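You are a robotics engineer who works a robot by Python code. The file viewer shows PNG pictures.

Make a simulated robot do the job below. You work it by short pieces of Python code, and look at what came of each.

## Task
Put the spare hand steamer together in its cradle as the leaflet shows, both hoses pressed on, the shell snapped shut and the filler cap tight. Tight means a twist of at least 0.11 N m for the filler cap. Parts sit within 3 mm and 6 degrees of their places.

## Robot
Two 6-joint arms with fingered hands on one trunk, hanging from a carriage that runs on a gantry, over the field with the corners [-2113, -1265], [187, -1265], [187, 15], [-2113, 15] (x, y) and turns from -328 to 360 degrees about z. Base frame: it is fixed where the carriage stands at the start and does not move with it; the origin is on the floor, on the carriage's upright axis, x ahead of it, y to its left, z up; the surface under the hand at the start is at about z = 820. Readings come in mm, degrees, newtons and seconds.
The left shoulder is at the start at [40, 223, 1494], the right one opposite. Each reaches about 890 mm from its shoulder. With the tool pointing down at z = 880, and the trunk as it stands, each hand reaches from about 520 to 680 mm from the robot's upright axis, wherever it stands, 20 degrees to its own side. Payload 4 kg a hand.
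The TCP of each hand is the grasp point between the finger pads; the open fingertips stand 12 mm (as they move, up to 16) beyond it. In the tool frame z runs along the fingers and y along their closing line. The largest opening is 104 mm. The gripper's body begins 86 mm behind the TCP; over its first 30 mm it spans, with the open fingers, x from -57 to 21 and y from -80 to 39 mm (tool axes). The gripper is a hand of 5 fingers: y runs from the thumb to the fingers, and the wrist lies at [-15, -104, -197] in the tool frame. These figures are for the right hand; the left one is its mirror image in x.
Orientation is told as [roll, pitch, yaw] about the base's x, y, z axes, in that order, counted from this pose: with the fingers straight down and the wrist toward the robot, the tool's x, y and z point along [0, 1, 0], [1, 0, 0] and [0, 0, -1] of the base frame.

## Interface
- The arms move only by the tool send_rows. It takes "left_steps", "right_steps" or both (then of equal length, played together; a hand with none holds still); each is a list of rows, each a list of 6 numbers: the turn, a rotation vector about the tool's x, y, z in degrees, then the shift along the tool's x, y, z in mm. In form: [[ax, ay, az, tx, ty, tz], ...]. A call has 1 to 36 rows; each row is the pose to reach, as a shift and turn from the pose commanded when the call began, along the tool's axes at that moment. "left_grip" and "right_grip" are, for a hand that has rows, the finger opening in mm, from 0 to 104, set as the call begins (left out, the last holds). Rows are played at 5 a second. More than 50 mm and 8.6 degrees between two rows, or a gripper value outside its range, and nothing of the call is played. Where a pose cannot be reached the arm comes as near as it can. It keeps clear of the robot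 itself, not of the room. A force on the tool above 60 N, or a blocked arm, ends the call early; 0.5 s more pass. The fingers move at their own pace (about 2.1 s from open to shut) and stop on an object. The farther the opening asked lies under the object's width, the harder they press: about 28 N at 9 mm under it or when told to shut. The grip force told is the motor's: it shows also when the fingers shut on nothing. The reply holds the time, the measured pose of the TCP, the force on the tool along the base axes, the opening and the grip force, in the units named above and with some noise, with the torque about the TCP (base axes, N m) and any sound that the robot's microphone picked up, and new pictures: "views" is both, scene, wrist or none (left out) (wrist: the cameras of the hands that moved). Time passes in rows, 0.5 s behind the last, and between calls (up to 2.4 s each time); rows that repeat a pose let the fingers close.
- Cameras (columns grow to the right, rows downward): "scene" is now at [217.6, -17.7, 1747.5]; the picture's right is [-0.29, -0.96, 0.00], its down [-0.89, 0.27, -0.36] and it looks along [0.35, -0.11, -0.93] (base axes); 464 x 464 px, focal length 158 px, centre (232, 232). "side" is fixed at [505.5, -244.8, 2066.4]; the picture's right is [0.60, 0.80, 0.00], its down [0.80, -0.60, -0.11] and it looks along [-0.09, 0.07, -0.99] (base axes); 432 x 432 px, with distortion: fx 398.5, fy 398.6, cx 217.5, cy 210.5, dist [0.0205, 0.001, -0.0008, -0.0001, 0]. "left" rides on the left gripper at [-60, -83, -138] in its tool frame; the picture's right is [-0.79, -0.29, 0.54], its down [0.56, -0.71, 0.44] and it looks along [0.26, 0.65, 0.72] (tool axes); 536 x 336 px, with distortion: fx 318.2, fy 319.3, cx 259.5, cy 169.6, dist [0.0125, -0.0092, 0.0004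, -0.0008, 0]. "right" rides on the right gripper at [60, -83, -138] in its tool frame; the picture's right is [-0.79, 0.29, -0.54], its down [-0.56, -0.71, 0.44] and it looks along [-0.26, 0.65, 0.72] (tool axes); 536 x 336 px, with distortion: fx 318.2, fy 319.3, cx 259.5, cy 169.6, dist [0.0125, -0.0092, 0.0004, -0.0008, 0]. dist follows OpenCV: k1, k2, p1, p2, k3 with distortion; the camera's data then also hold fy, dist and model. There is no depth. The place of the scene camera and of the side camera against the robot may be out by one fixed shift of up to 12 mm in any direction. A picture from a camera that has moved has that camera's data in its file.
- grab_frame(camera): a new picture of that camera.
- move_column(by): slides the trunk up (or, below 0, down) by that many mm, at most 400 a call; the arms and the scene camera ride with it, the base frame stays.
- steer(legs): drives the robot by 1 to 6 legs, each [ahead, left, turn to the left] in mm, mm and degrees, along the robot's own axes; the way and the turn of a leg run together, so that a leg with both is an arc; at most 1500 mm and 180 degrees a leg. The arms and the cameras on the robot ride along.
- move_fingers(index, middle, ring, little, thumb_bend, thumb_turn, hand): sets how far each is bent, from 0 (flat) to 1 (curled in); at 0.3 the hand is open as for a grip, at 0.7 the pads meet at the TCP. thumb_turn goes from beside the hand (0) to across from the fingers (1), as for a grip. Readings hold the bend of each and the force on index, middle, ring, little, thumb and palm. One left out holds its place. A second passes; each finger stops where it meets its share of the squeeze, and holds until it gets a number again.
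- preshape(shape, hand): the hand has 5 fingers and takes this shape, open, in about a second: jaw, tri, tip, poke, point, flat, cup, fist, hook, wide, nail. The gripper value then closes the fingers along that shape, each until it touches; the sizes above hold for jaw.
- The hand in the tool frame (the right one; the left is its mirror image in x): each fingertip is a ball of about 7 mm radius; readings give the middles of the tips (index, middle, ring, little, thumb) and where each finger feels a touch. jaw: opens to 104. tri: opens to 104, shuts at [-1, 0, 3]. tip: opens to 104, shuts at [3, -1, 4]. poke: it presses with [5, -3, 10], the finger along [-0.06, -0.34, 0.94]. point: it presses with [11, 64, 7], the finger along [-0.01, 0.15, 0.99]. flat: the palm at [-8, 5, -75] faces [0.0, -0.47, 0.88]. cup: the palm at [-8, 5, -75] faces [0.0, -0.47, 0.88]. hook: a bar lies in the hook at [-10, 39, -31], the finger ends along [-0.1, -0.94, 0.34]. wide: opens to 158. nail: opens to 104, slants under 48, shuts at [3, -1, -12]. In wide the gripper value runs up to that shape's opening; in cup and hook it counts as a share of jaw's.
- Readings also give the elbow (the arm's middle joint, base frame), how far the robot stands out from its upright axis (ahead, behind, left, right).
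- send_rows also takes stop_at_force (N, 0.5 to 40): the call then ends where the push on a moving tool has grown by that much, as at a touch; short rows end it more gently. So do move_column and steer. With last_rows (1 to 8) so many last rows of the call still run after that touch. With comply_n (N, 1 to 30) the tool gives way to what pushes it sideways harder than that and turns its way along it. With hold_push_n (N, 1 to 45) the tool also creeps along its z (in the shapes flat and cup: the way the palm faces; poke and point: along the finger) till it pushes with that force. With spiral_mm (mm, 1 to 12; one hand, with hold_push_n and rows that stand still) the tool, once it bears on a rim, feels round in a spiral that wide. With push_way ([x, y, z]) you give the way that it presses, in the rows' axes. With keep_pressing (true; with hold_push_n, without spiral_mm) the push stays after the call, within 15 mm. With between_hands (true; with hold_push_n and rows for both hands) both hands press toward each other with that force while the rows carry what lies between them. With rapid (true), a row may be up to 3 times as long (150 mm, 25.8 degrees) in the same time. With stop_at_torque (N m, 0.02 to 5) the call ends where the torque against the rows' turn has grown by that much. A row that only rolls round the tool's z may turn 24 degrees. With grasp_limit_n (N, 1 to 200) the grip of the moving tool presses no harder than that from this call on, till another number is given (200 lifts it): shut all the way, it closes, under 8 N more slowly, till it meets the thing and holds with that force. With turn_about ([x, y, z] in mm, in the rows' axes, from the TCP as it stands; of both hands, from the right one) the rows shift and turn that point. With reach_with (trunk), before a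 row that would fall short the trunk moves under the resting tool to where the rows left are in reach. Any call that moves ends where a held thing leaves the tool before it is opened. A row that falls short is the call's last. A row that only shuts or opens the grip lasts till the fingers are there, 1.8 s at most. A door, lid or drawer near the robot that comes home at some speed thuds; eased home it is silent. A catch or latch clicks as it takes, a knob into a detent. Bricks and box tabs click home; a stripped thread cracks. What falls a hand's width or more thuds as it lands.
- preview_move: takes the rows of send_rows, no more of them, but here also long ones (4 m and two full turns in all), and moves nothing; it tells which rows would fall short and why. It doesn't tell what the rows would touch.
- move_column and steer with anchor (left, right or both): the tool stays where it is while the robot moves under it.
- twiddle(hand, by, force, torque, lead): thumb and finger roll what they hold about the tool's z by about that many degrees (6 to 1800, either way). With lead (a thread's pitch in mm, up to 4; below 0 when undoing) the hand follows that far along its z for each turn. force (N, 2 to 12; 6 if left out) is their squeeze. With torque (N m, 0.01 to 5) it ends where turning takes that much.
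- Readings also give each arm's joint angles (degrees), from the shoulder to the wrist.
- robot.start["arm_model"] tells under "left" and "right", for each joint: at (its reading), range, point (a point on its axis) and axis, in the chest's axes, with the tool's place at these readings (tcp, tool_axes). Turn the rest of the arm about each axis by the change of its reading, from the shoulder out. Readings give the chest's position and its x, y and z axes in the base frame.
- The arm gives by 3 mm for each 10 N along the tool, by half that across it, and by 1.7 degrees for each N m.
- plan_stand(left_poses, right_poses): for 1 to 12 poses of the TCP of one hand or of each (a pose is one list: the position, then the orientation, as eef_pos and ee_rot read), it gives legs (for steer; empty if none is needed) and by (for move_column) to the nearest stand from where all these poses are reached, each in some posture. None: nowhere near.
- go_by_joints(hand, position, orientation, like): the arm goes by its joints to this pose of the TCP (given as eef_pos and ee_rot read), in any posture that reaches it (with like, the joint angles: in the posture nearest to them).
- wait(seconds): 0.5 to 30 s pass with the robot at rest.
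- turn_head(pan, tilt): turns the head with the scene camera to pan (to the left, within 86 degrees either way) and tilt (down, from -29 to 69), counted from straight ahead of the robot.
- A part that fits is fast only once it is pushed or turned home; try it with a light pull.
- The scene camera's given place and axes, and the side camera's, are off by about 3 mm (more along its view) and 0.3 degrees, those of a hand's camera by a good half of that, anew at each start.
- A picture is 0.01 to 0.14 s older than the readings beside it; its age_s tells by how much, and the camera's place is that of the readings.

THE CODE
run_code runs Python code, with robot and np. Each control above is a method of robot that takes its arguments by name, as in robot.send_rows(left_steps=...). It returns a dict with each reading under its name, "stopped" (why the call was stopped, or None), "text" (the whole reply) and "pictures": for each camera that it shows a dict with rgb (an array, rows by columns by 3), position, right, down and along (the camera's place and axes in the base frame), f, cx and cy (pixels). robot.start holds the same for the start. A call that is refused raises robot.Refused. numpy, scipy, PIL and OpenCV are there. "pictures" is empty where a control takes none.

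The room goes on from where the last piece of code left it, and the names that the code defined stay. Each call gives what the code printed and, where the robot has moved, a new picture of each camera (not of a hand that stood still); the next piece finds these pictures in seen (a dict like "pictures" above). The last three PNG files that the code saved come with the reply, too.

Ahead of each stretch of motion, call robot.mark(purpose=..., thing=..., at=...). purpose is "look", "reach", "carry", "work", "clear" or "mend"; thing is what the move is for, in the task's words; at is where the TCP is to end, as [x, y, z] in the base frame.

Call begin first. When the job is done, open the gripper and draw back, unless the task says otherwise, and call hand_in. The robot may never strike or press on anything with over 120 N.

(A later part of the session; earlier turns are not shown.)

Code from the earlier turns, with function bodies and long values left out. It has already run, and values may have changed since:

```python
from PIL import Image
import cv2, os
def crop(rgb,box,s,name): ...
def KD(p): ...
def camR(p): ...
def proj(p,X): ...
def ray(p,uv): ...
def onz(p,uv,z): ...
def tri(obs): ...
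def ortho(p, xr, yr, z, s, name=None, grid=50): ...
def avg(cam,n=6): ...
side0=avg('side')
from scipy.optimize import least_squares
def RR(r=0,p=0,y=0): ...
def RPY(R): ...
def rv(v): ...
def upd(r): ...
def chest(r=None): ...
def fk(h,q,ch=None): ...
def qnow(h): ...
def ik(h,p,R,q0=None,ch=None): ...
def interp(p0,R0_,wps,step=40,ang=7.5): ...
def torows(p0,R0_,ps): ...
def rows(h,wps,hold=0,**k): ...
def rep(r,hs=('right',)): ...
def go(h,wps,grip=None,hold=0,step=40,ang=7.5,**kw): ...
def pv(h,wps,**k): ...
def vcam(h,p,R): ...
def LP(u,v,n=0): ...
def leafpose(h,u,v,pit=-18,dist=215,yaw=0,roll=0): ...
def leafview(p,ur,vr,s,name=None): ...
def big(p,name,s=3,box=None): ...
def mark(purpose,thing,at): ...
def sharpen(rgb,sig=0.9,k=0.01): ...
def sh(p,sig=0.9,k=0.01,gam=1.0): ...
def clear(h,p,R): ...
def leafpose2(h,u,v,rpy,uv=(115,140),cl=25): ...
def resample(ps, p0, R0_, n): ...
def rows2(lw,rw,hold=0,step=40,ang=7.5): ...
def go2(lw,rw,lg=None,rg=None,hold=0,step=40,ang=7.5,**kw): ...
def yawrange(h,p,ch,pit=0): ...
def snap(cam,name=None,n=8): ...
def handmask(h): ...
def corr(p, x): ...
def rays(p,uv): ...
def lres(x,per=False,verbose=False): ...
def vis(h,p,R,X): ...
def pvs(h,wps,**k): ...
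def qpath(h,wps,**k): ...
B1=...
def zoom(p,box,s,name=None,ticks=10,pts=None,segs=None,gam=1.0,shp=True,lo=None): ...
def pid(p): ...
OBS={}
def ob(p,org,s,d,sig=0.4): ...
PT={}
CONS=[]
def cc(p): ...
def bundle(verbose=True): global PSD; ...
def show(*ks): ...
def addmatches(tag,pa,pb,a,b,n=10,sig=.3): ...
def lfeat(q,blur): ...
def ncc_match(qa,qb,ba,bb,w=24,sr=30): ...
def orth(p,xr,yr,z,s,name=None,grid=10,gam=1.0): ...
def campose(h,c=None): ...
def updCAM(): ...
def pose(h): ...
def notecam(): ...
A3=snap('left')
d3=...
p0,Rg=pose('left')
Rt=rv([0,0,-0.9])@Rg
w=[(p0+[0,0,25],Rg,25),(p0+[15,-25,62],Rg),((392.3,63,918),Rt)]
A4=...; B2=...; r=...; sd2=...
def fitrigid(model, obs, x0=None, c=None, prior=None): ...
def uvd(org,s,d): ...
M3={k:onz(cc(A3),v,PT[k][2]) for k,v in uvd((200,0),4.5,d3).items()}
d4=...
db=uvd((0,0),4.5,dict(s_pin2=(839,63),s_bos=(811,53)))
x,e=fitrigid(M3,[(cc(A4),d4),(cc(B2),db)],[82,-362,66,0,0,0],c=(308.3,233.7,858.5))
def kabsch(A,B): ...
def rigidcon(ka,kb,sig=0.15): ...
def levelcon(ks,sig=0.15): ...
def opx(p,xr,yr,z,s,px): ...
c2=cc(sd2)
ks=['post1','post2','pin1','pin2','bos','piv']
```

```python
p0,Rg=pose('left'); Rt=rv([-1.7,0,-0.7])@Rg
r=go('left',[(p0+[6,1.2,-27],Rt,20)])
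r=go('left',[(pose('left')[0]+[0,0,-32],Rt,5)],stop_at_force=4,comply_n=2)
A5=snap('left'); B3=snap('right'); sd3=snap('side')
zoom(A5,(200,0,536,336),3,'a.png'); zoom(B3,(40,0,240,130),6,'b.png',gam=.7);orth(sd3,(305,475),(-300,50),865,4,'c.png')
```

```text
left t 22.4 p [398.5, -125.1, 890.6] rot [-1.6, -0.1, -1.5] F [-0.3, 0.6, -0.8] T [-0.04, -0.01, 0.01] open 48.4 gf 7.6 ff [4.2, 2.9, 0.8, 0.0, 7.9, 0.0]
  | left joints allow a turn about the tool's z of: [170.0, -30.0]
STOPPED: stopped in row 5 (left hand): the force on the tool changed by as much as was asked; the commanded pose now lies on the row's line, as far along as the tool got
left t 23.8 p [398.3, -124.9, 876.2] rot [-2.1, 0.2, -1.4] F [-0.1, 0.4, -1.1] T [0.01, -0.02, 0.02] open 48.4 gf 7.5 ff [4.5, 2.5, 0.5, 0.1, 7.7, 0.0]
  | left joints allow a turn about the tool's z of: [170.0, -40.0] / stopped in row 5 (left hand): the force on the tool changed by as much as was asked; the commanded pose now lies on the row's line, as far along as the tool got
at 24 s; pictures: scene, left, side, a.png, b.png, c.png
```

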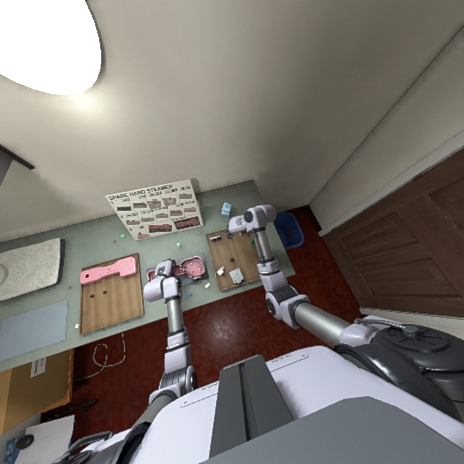

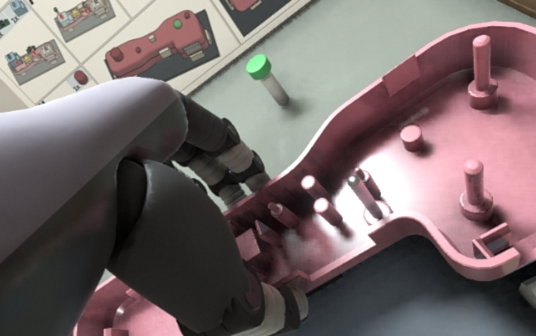

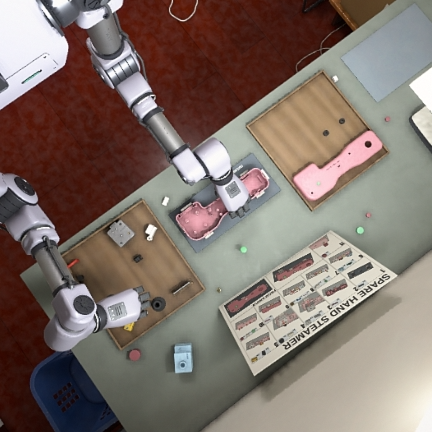

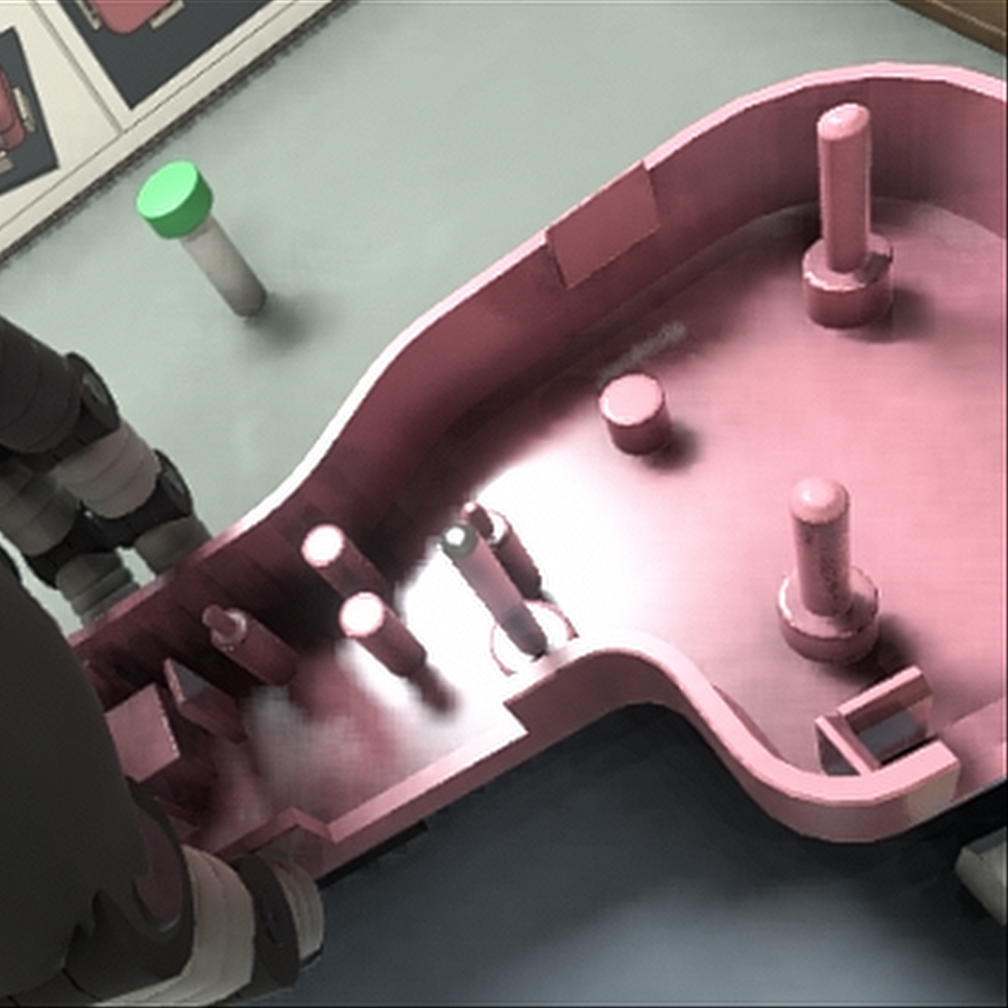

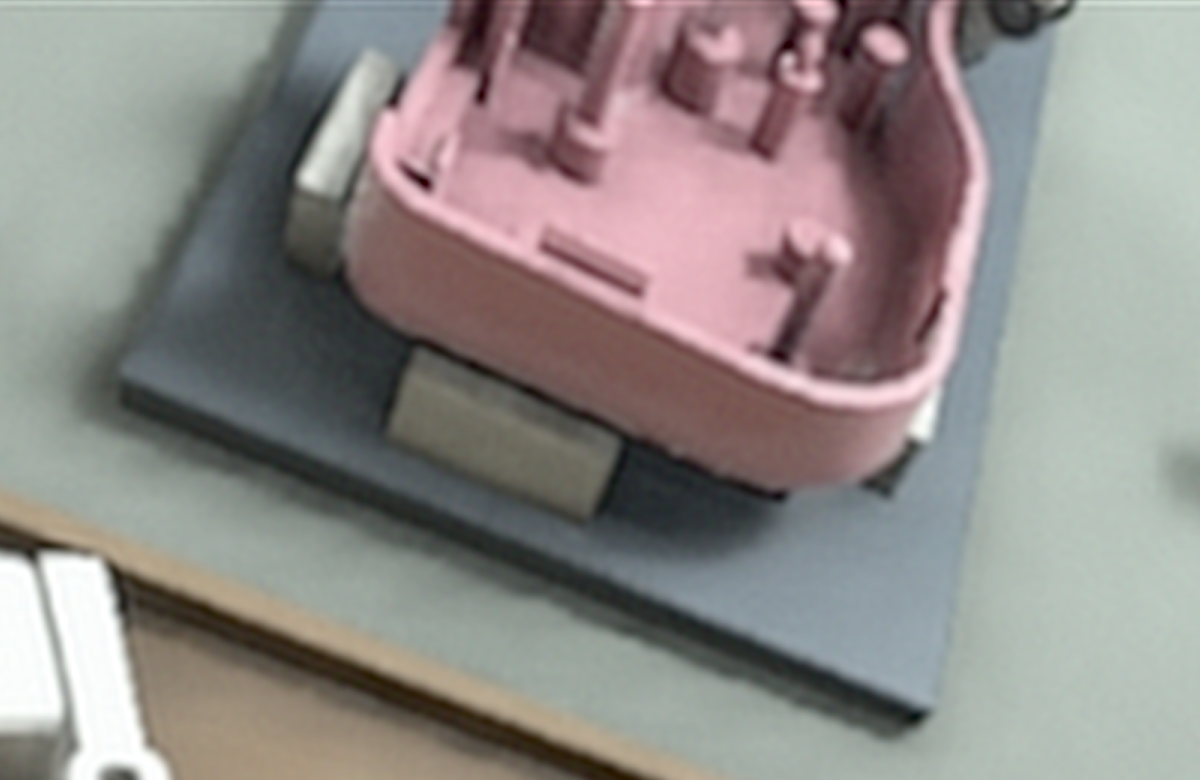

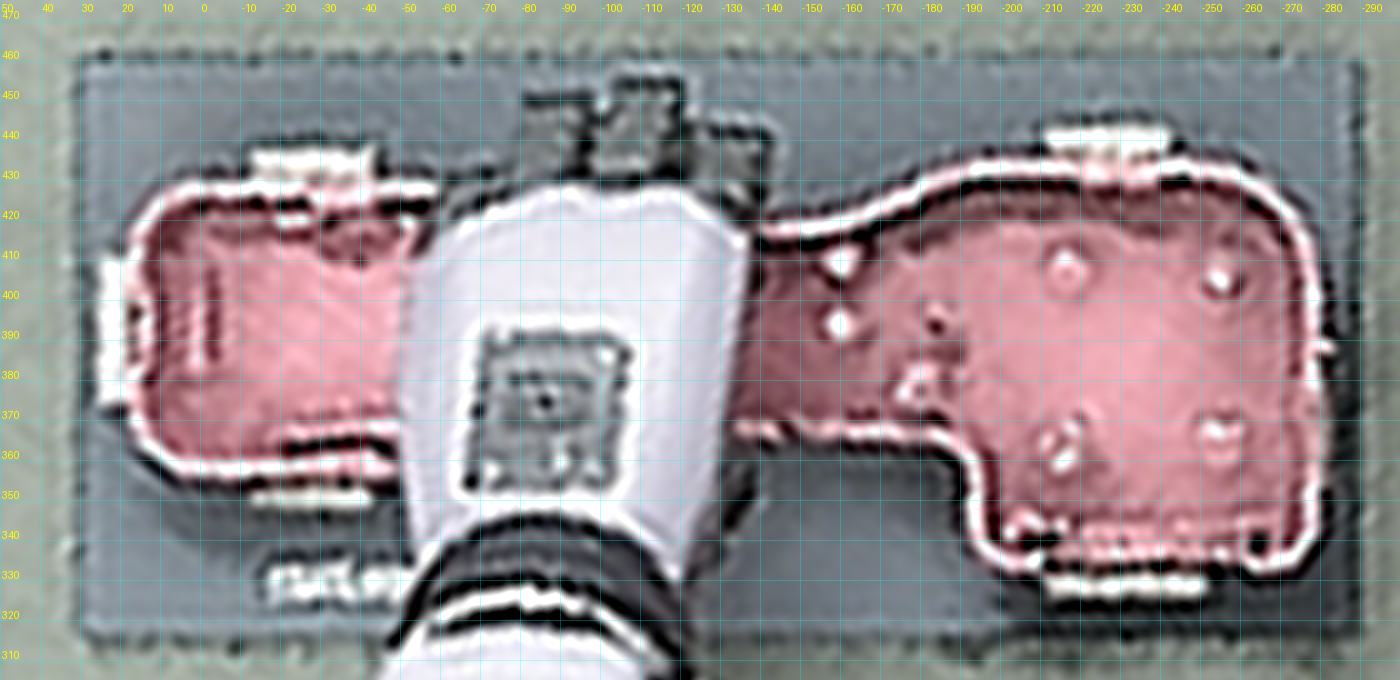

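```python
p0,Rg=pose('left')
r=go('left',[(p0+[-1,4.3,0],Rg,5),(p0+[-1,4.3,-16],Rg,4)],stop_at_force=5,comply_n=2)
A5=snap('left'); B3=snap('right'); sd3=snap('side')
zoom(B3,(40,0,240,130),6,'b.png',gam=.7);orth(sd3,(305,475),(-300,50),868,4,'c.png')
```

```text
STOPPED: stopped in row 5 (left hand): the force on the tool changed by as much as was asked; the commanded pose now lies on the row's line, as far along as the tool got
left t 25.4 p [396.9, -122.2, 865.0] rot [-2.1, 0.1, -1.3] F [-1.9, -0.8, -0.2] T [-0.01, -0.01, 0.03] open 48.4 gf 7.6 ff [5.1, 2.3, 0.7, 1.0, 8.2, 0.0]
  | left joints allow a turn about the tool's z of: [170.0, -50.0] / stopped in row 5 (left hand): the force on the tool changed by as much as was asked; the commanded pose now lies on the row's line, as far along as the tool got
at 25 s; pictures: scene, left, side, b.png, c.png
```

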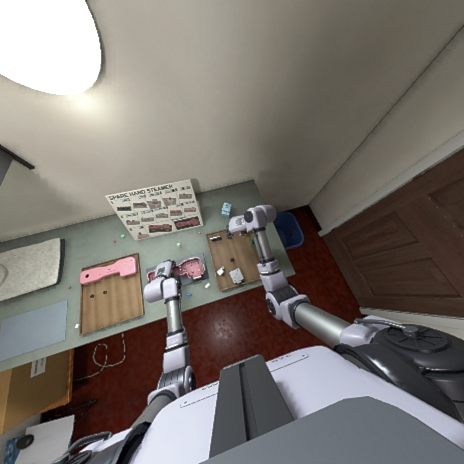

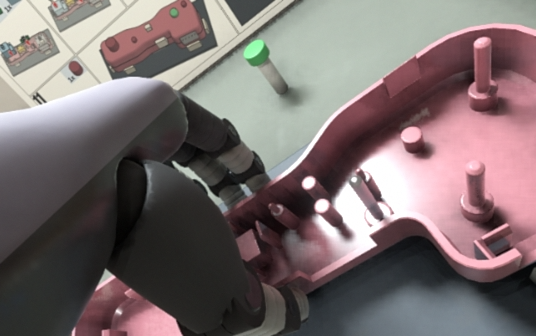

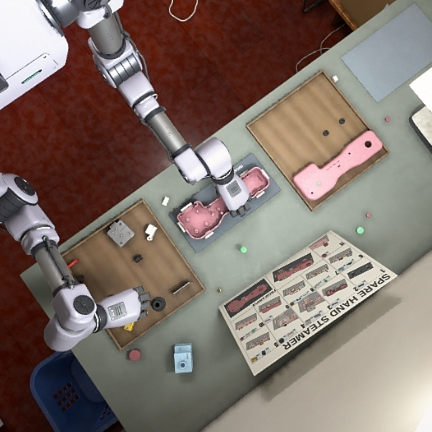

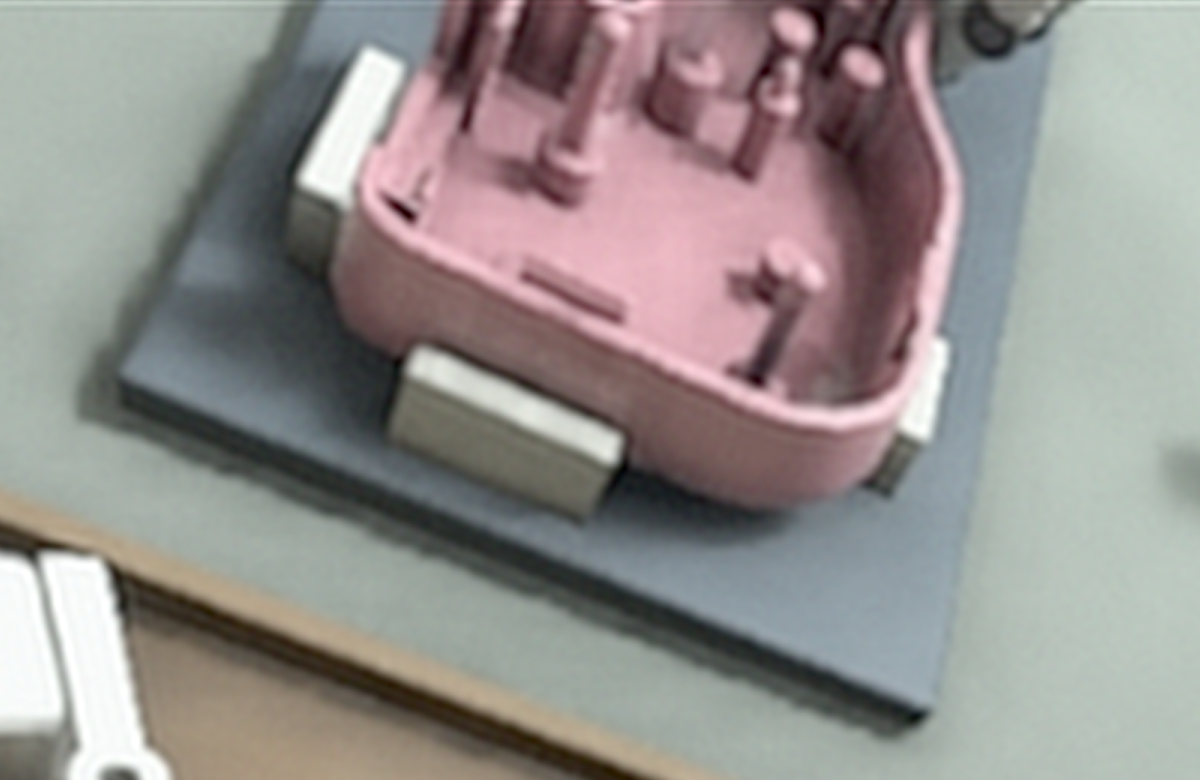

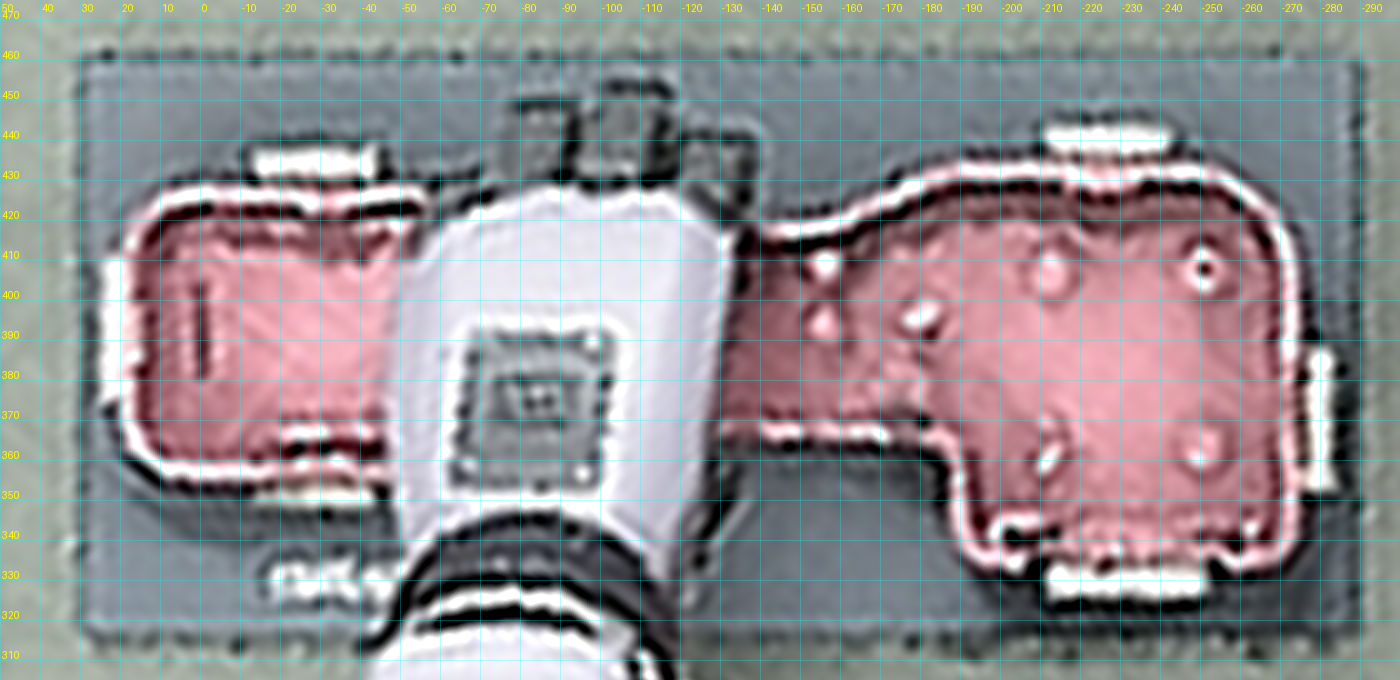

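```python
p0,Rg=pose('left'); mark('clear','lower shell',[365,-115,955])
r=upd(robot.send_rows(left_steps=[[0]*6],left_grip=70))
r=go('left',[(p0+[0,0,35],Rg,20),((362,-115,955),RR())],step=30); notecam()
A6=snap('left'); B4=snap('right'); sd4=snap('side')
mark('reach','steam plate',[520,-392,860])
r=upd(robot.steer(legs=[[-10,195,0]])); rep(r,('left','right')); notecam()
A7=snap('left'); B5=snap('right'); sd5=snap('side')
zoom(A6,(250,60,536,336),5,'a.png'); zoom(A7,(250,30,536,336),5,'b.png');zoom(B5,(0,0,240,260),6,'c.png')
```

```text
left t 28.3 p [362.8, -116.3, 955.7] rot [-0.3, -0.3, 0.3] F [0.3, 0.2, 1.0] T [-0.03, 0.04, 0.0] open 69.8 gf 0.1 ff [0.0, 0.0, 0.0, 0.1, 0.0, 0.0]
  | left joints allow a turn about the tool's z of: [120.0, -20.0]
left t 30.1 p [355.3, 80.1, 955.3] rot [-0.2, -0.2, 0.2] F [-0.4, 0.4, 0.0] T [0.02, -0.02, 0.01] open 69.8 gf 0.0 ff [0.0, 0.1, 0.1, 0.0, 0.0, 0.0]
right t 30.1 p [444.0, -292.6, 990.4] rot [-0.1, 0.1, 71.9] F [-0.4, -0.4, -0.2] T [0.02, -0.03, 0.04] open 28.7 gf 0.0 ff [0.0, 0.0, 0.0, 0.0, 0.0, 0.0]
at 30 s; pictures: scene, right, left, side, a.png, b.png, c.png
```

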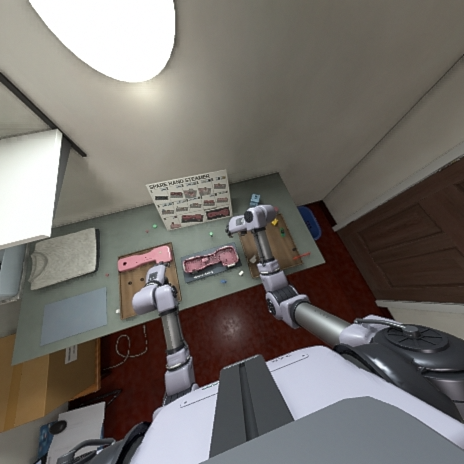

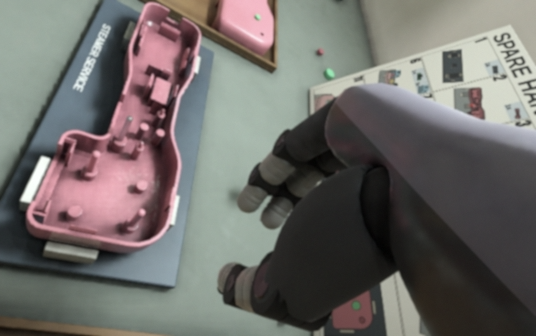

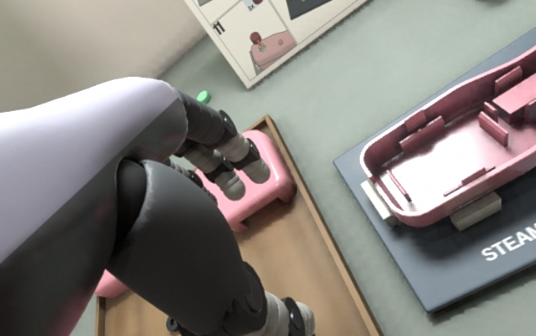

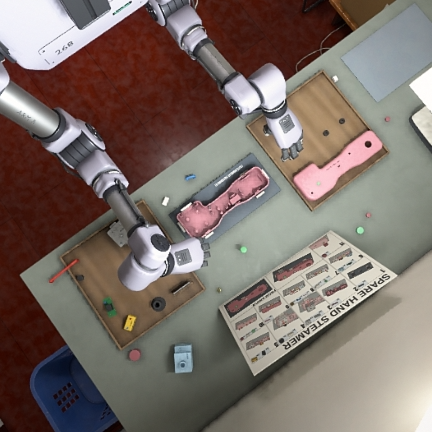

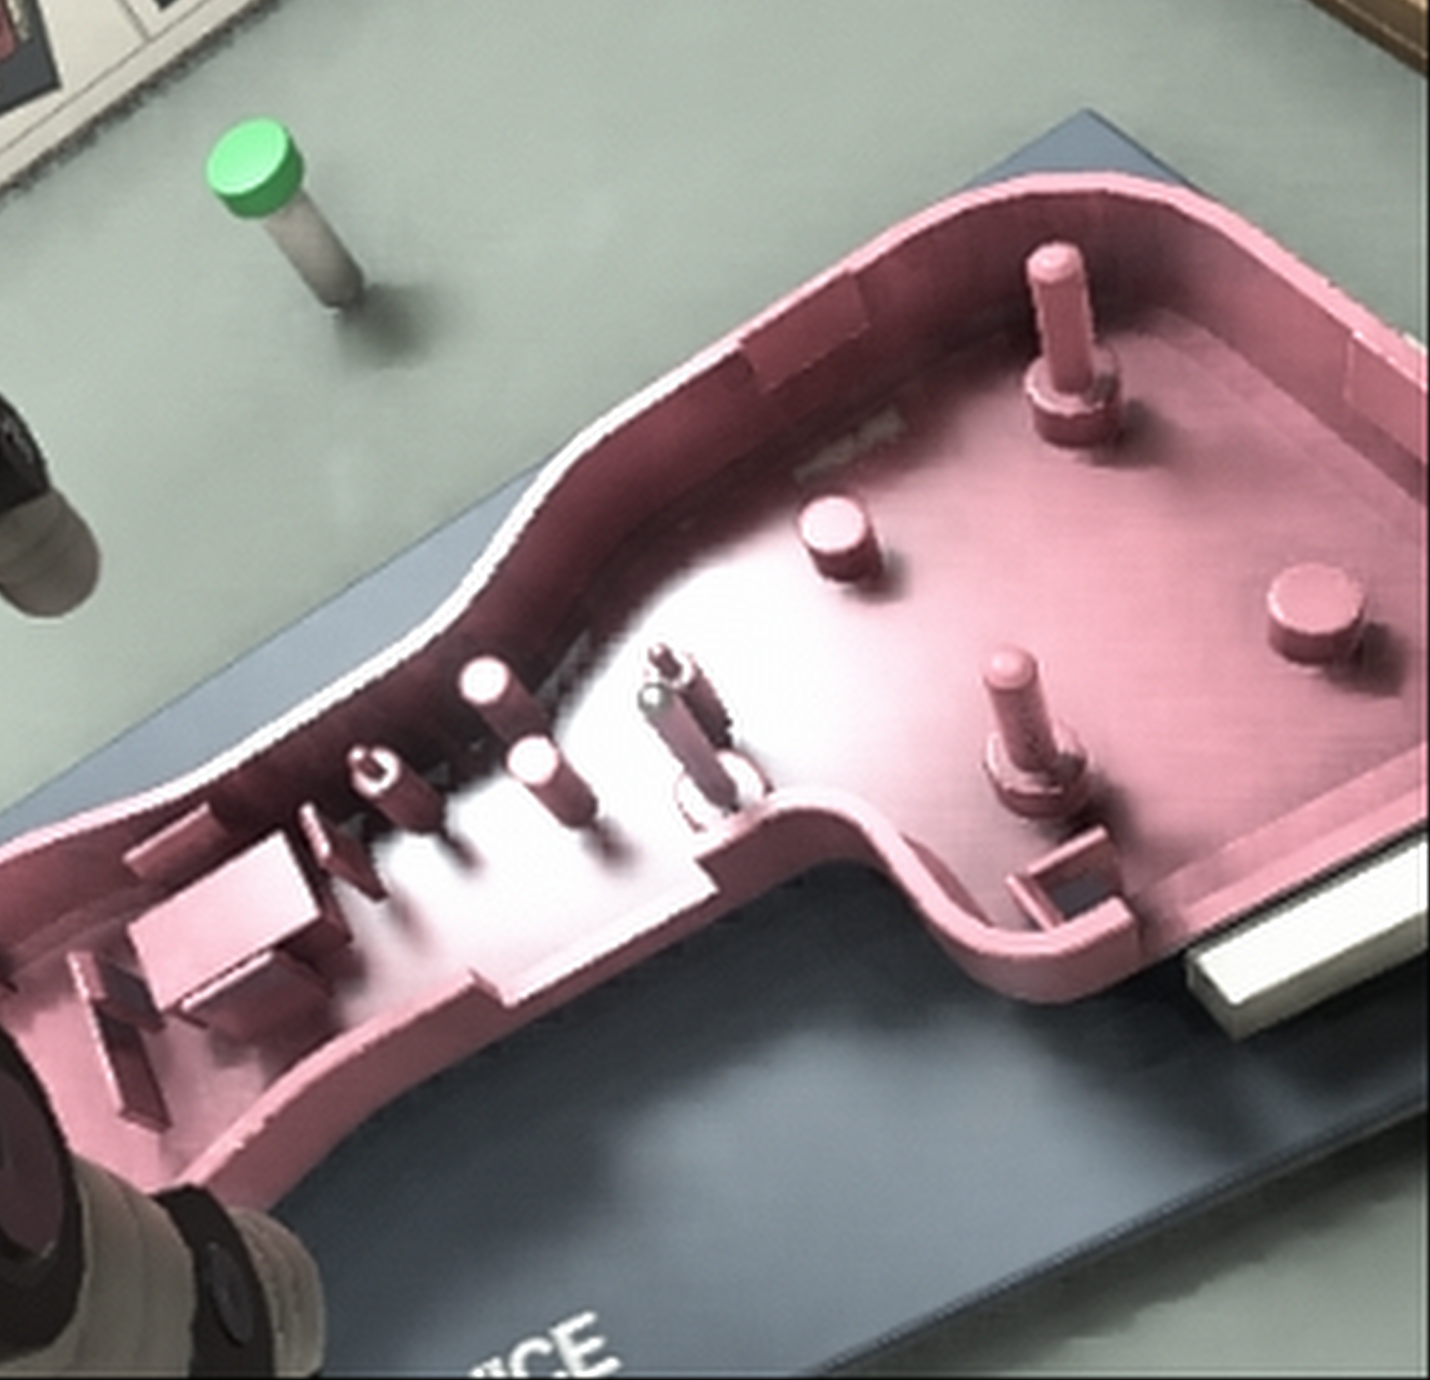

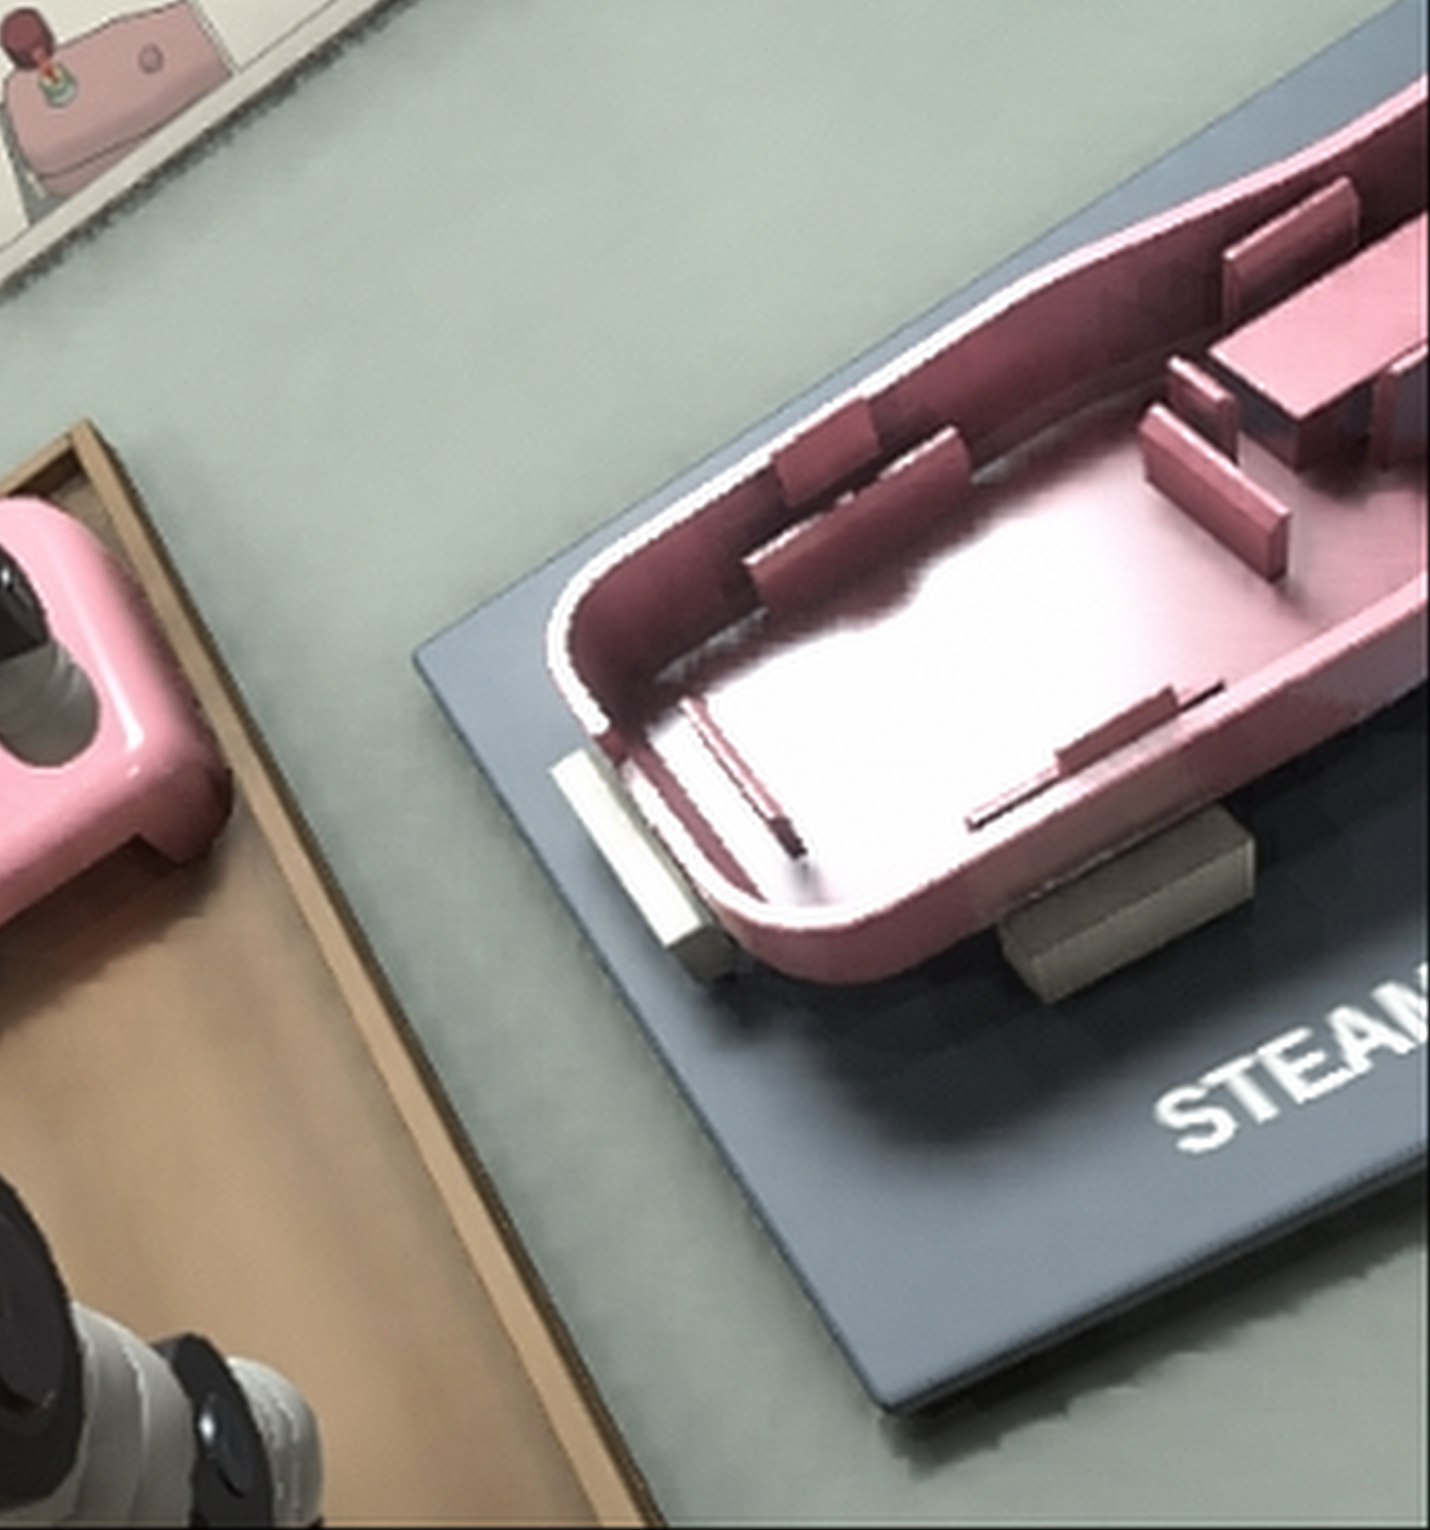

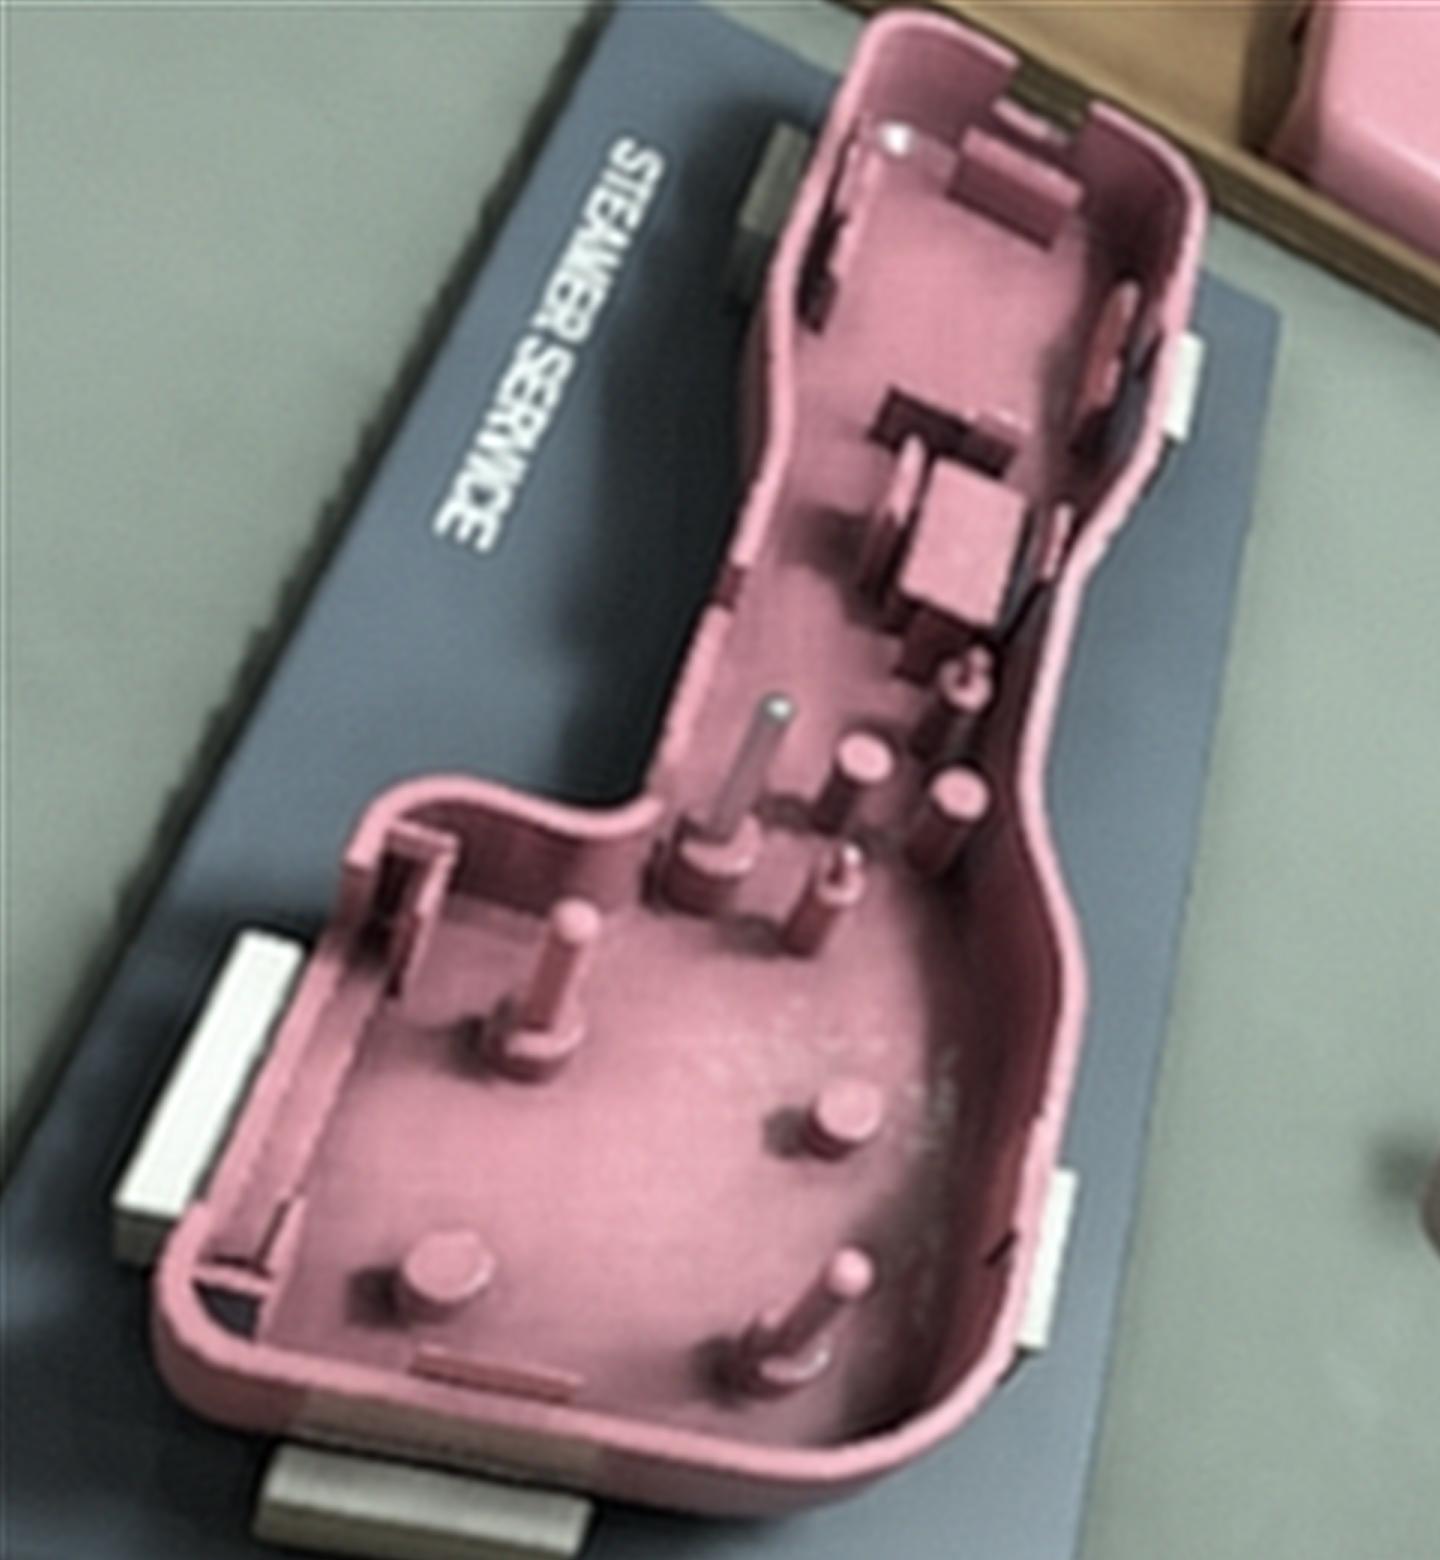

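```python
ob(A6,(250,60),5,dict(c_post1=(484,679),c_post2=(533,759),c_pin1=(1010,667),c_pin2=(1055,262),c_bos=(834,521),c_bos2=(1315,598),c_piv=(655,700),c_pa=(360,755),c_pas=(376,773),c_pb=(659,654),c_pbs=(671,670),
 c_pp1=(279,832),c_pp2=(319,916),c_pp3=(165,1006),c_pp4=(126,924),c_n1=(469,968),c_n2=(477,987),c_fr1=(1116,894),c_fr2=(1137,922),cr4=(1088,109),filt=(250,157)))
ob(B5,(0,0),6,dict(c_post1=(959,793),c_post2=(864,758),c_pin1=(576,921),c_pin2=(850,1270),c_bos=(848,1107),c_bos2=(450,1264),c_piv=(777,710),c_pa=(978,660),c_pas=(966,688),c_pb=(849,856),c_pbs=(839,884),
 c_pp1=(997,629),c_pp2=(899,586),c_pp3=(937,458),c_pp4=(1026,497),c_n1=(751,570),c_n2=(733,563),c_fr1=(369,866),c_fr2=(343,858),cr3=(1282,315),c_tlN=(968,132),c_tlF=(1082,190),c_trN=(890,388)))
ob(A7,(250,30),5,dict(c_pp4=(1208,350),c_pp3=(1301,419),cr3=(414,655),cr2=(885,1403),c_tlF=(686,700),c_tlN=(782,824),c_trN=(1287,510)))
ob(side0,(160,60),6,dict(cr2=(547,553)))
ks=['post1','post2','pin1','pin2','bos','piv','pp1','pp2','pp3','pp4','n1','n2']; rigidcon(['s_'+k for k in ks],['c_'+k for k in ks],0.2)
levelcon(['cr1','cr2'])
bundle(); show('c_','cr','filt','pm1')
zr=PT['c_fr1'][2]
orth(A6,(325,365),(-280,-180),zr,14,'a.png',grid=5); orth(B5,(325,365),(-280,-180),zr,14,'b.png',grid=5)
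a=Image.open('a.png');b=Image.open('b.png');im=Image.new('RGB',(a.width,a.height*2));im.paste(a,(0,0));im.paste(b,(0,a.height));im.save('a.png');os.remove('b.png')
```

```text
left [ 0.77  0.35  1.07 -0.07  0.02 -0.14] +- [0.81 0.84 0.87 0.11 0.09 0.07]
right [ 1.17 -1.27  0.01 -0.24  0.06 -0.22] +- [0.83 0.81 0.81 0.09 0.08 0.08]
side [ 1.2  -7.02  0.78 -0.13 -0.   -0.03] +- [3.25 2.95 1.79 0.14 0.16 0.07]
 pic 8 side [ 0.  0.  0. -0.  0. -0.] [('s_pin2', [0.5, -1.2])]
pm1 [ 374.3 -145.9  840.1] [0.6 0.6 1.5]
cr3 [460.2  38.7 832.5] [0.7 0.8 1.5]
cr4 [ 460.5 -289.7  832.4] [0.5 0.5 1.5]
cr1 [ 312.2 -291.1  832.4] [0.7 0.8 1.5]
filt [ 537.1 -170.   870.1] [0.8 0.6 1.5]
c_post1 [ 409.  -155.4  865. ] [0.6 0.5 1.5]
c_post2 [ 393.2 -155.5  864.9] [0.5 0.5 1.5]
c_pin1 [ 362.  -211.7  884.1] [0.5 0.5 1.5]
c_pin2 [ 406.6 -249.8  884.2] [0.5 0.5 1.5]
c_bos [ 406.1 -211.8  855.3] [0.5 0.5 1.5]
c_bos2 [ 362.3 -249.9  854.1] [0.5 0.5 1.6]
c_piv [ 376.5 -175.5  895. ] [0.5 0.5 1.5]
c_pa [ 405.  -133.6  872.2] [0.6 0.6 1.6]
c_pas [ 405.8 -132.8  863.2] [0.6 0.6 1.6]
c_pb [ 393.9 -179.3  871.6] [0.6 0.5 1.6]
c_pbs [ 394.7 -179.5  863.7] [0.6 0.5 1.6]
c_pp1 [ 408.2 -113.2  858.8] [0.6 0.6 1.5]
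c_pp2 [ 391.8 -112.6  858.7] [0.6 0.6 1.5]
c_pp3 [391.8 -81.6 858.8] [0.6 0.6 1.4]
c_pp4 [408.4 -81.2 859. ] [0.6 0.6 1.4]
c_n1 [ 367.8 -133.3  871. ] [0.6 0.5 1.5]
c_n2 [ 364.9 -133.1  871. ] [0.5 0.5 1.5]
c_fr1 [ 337.1 -206.   872. ] [0.5 0.5 1.6]
c_fr2 [ 333.7 -205.8  871.3] [0.5 0.5 1.6]
c_tlN [378.4   5.  861. ] [0.7 0.7 1.5]
c_tlF [403.1   5.1 861.9] [0.7 0.7 1.5]
c_trN [380.4 -70.6 860.5] [0.6 0.6 1.5]
cr2 [312.3  38.3 832.5] [0.7 0.7 1.5]
at 30 s; pictures: a.png
```

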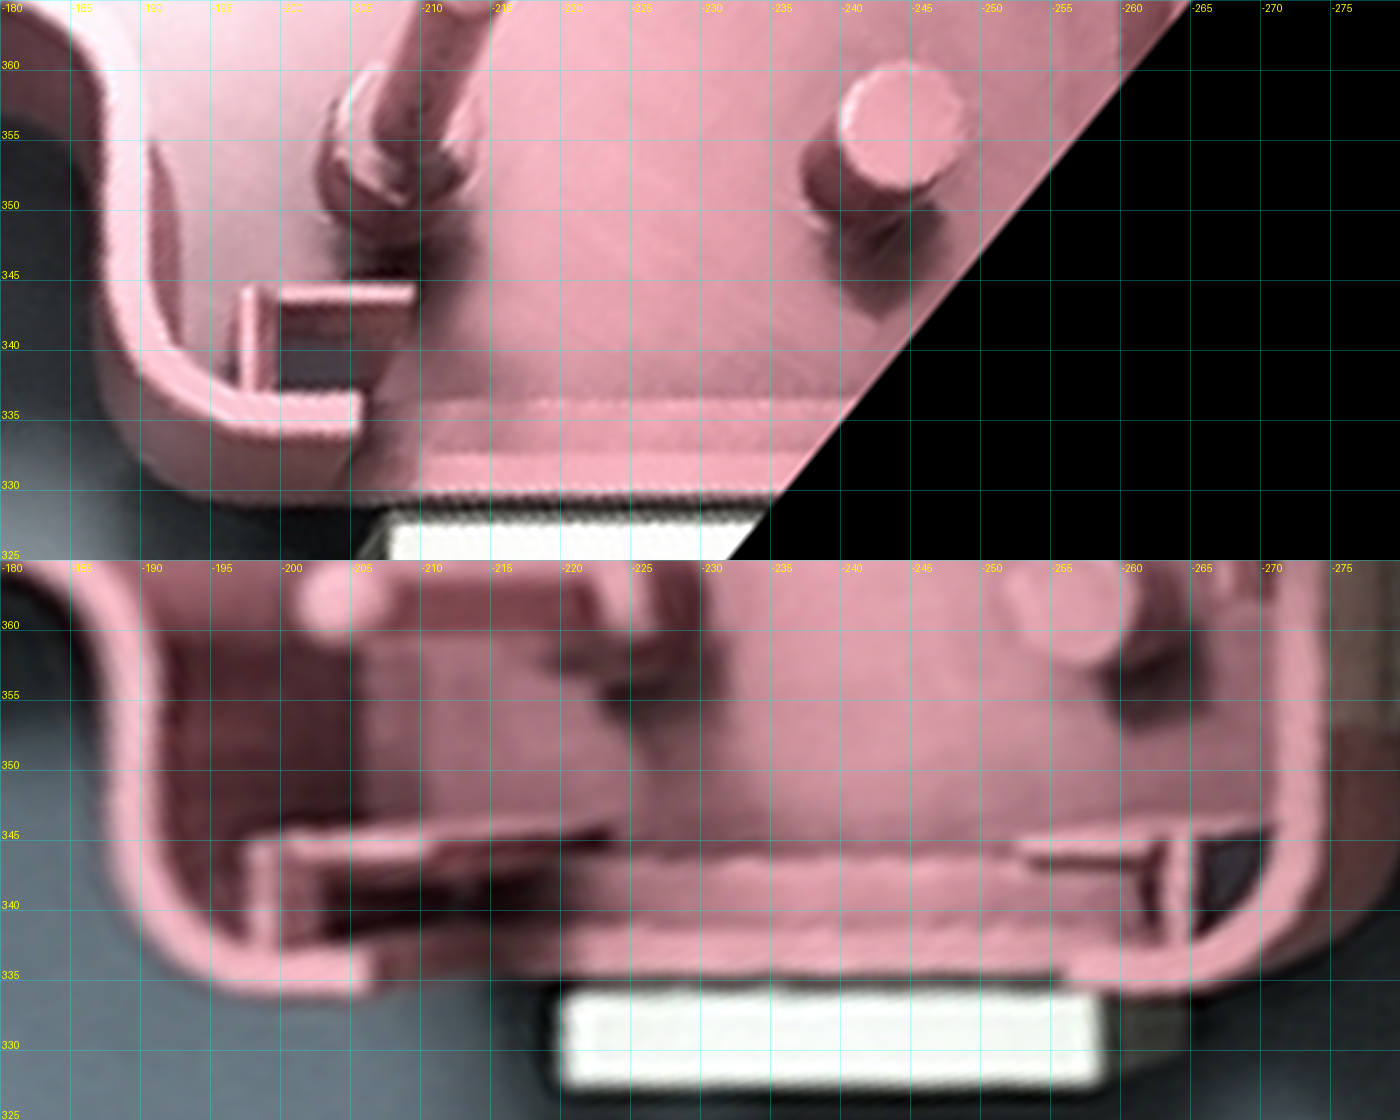

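```python
mark('reach','steam plate',[517,-392,865])
r=upd(robot.preshape(shape='tri',hand='right')); print(r['right_fingertips'])
w=[((508,-394,905),RR())]
print(pvs('right',w))
r=go('right',w,grip=30); notecam(); print(r['right_fingertips'])
B6=snap('right'); zoom(B6,(100,100,360,336),5.5,'a.png',gam=.7); zoom(B2,(200,150,270,245),10,'b.png',gam=.7); orth(sd5,(480,560),(-510,-340),858,6,'c.png')
```

```text
[[10.6, 56.9, 4.6], [-10.4, 57.8, 4.8], [-25.7, -8.2, -52.4], [-42.0, -9.5, -59.3], [0.4, -58.8, 1.9]]
every row is in reach
right t 33.6 p [507.8, -394.9, 904.8] rot [-0.2, -0.2, 0.0] F [-0.3, -1.1, -1.0] T [-0.02, 0.0, 0.02] open 30.8 gf 0.0 ff [0.1, 0.0, 0.0, 0.1, 0.0, 0.0]
  | right joints allow a turn about the tool's z of: [20.0, -100.0]
[[7.5, 22.2, 3.9], [-9.5, 21.7, 2.8], [-26.7, -7.6, -55.5], [-41.5, -9.9, -61.9], [0.1, -22.4, 2.7]]
at 34 s; pictures: scene, right, side, a.png, b.png, c.png
```

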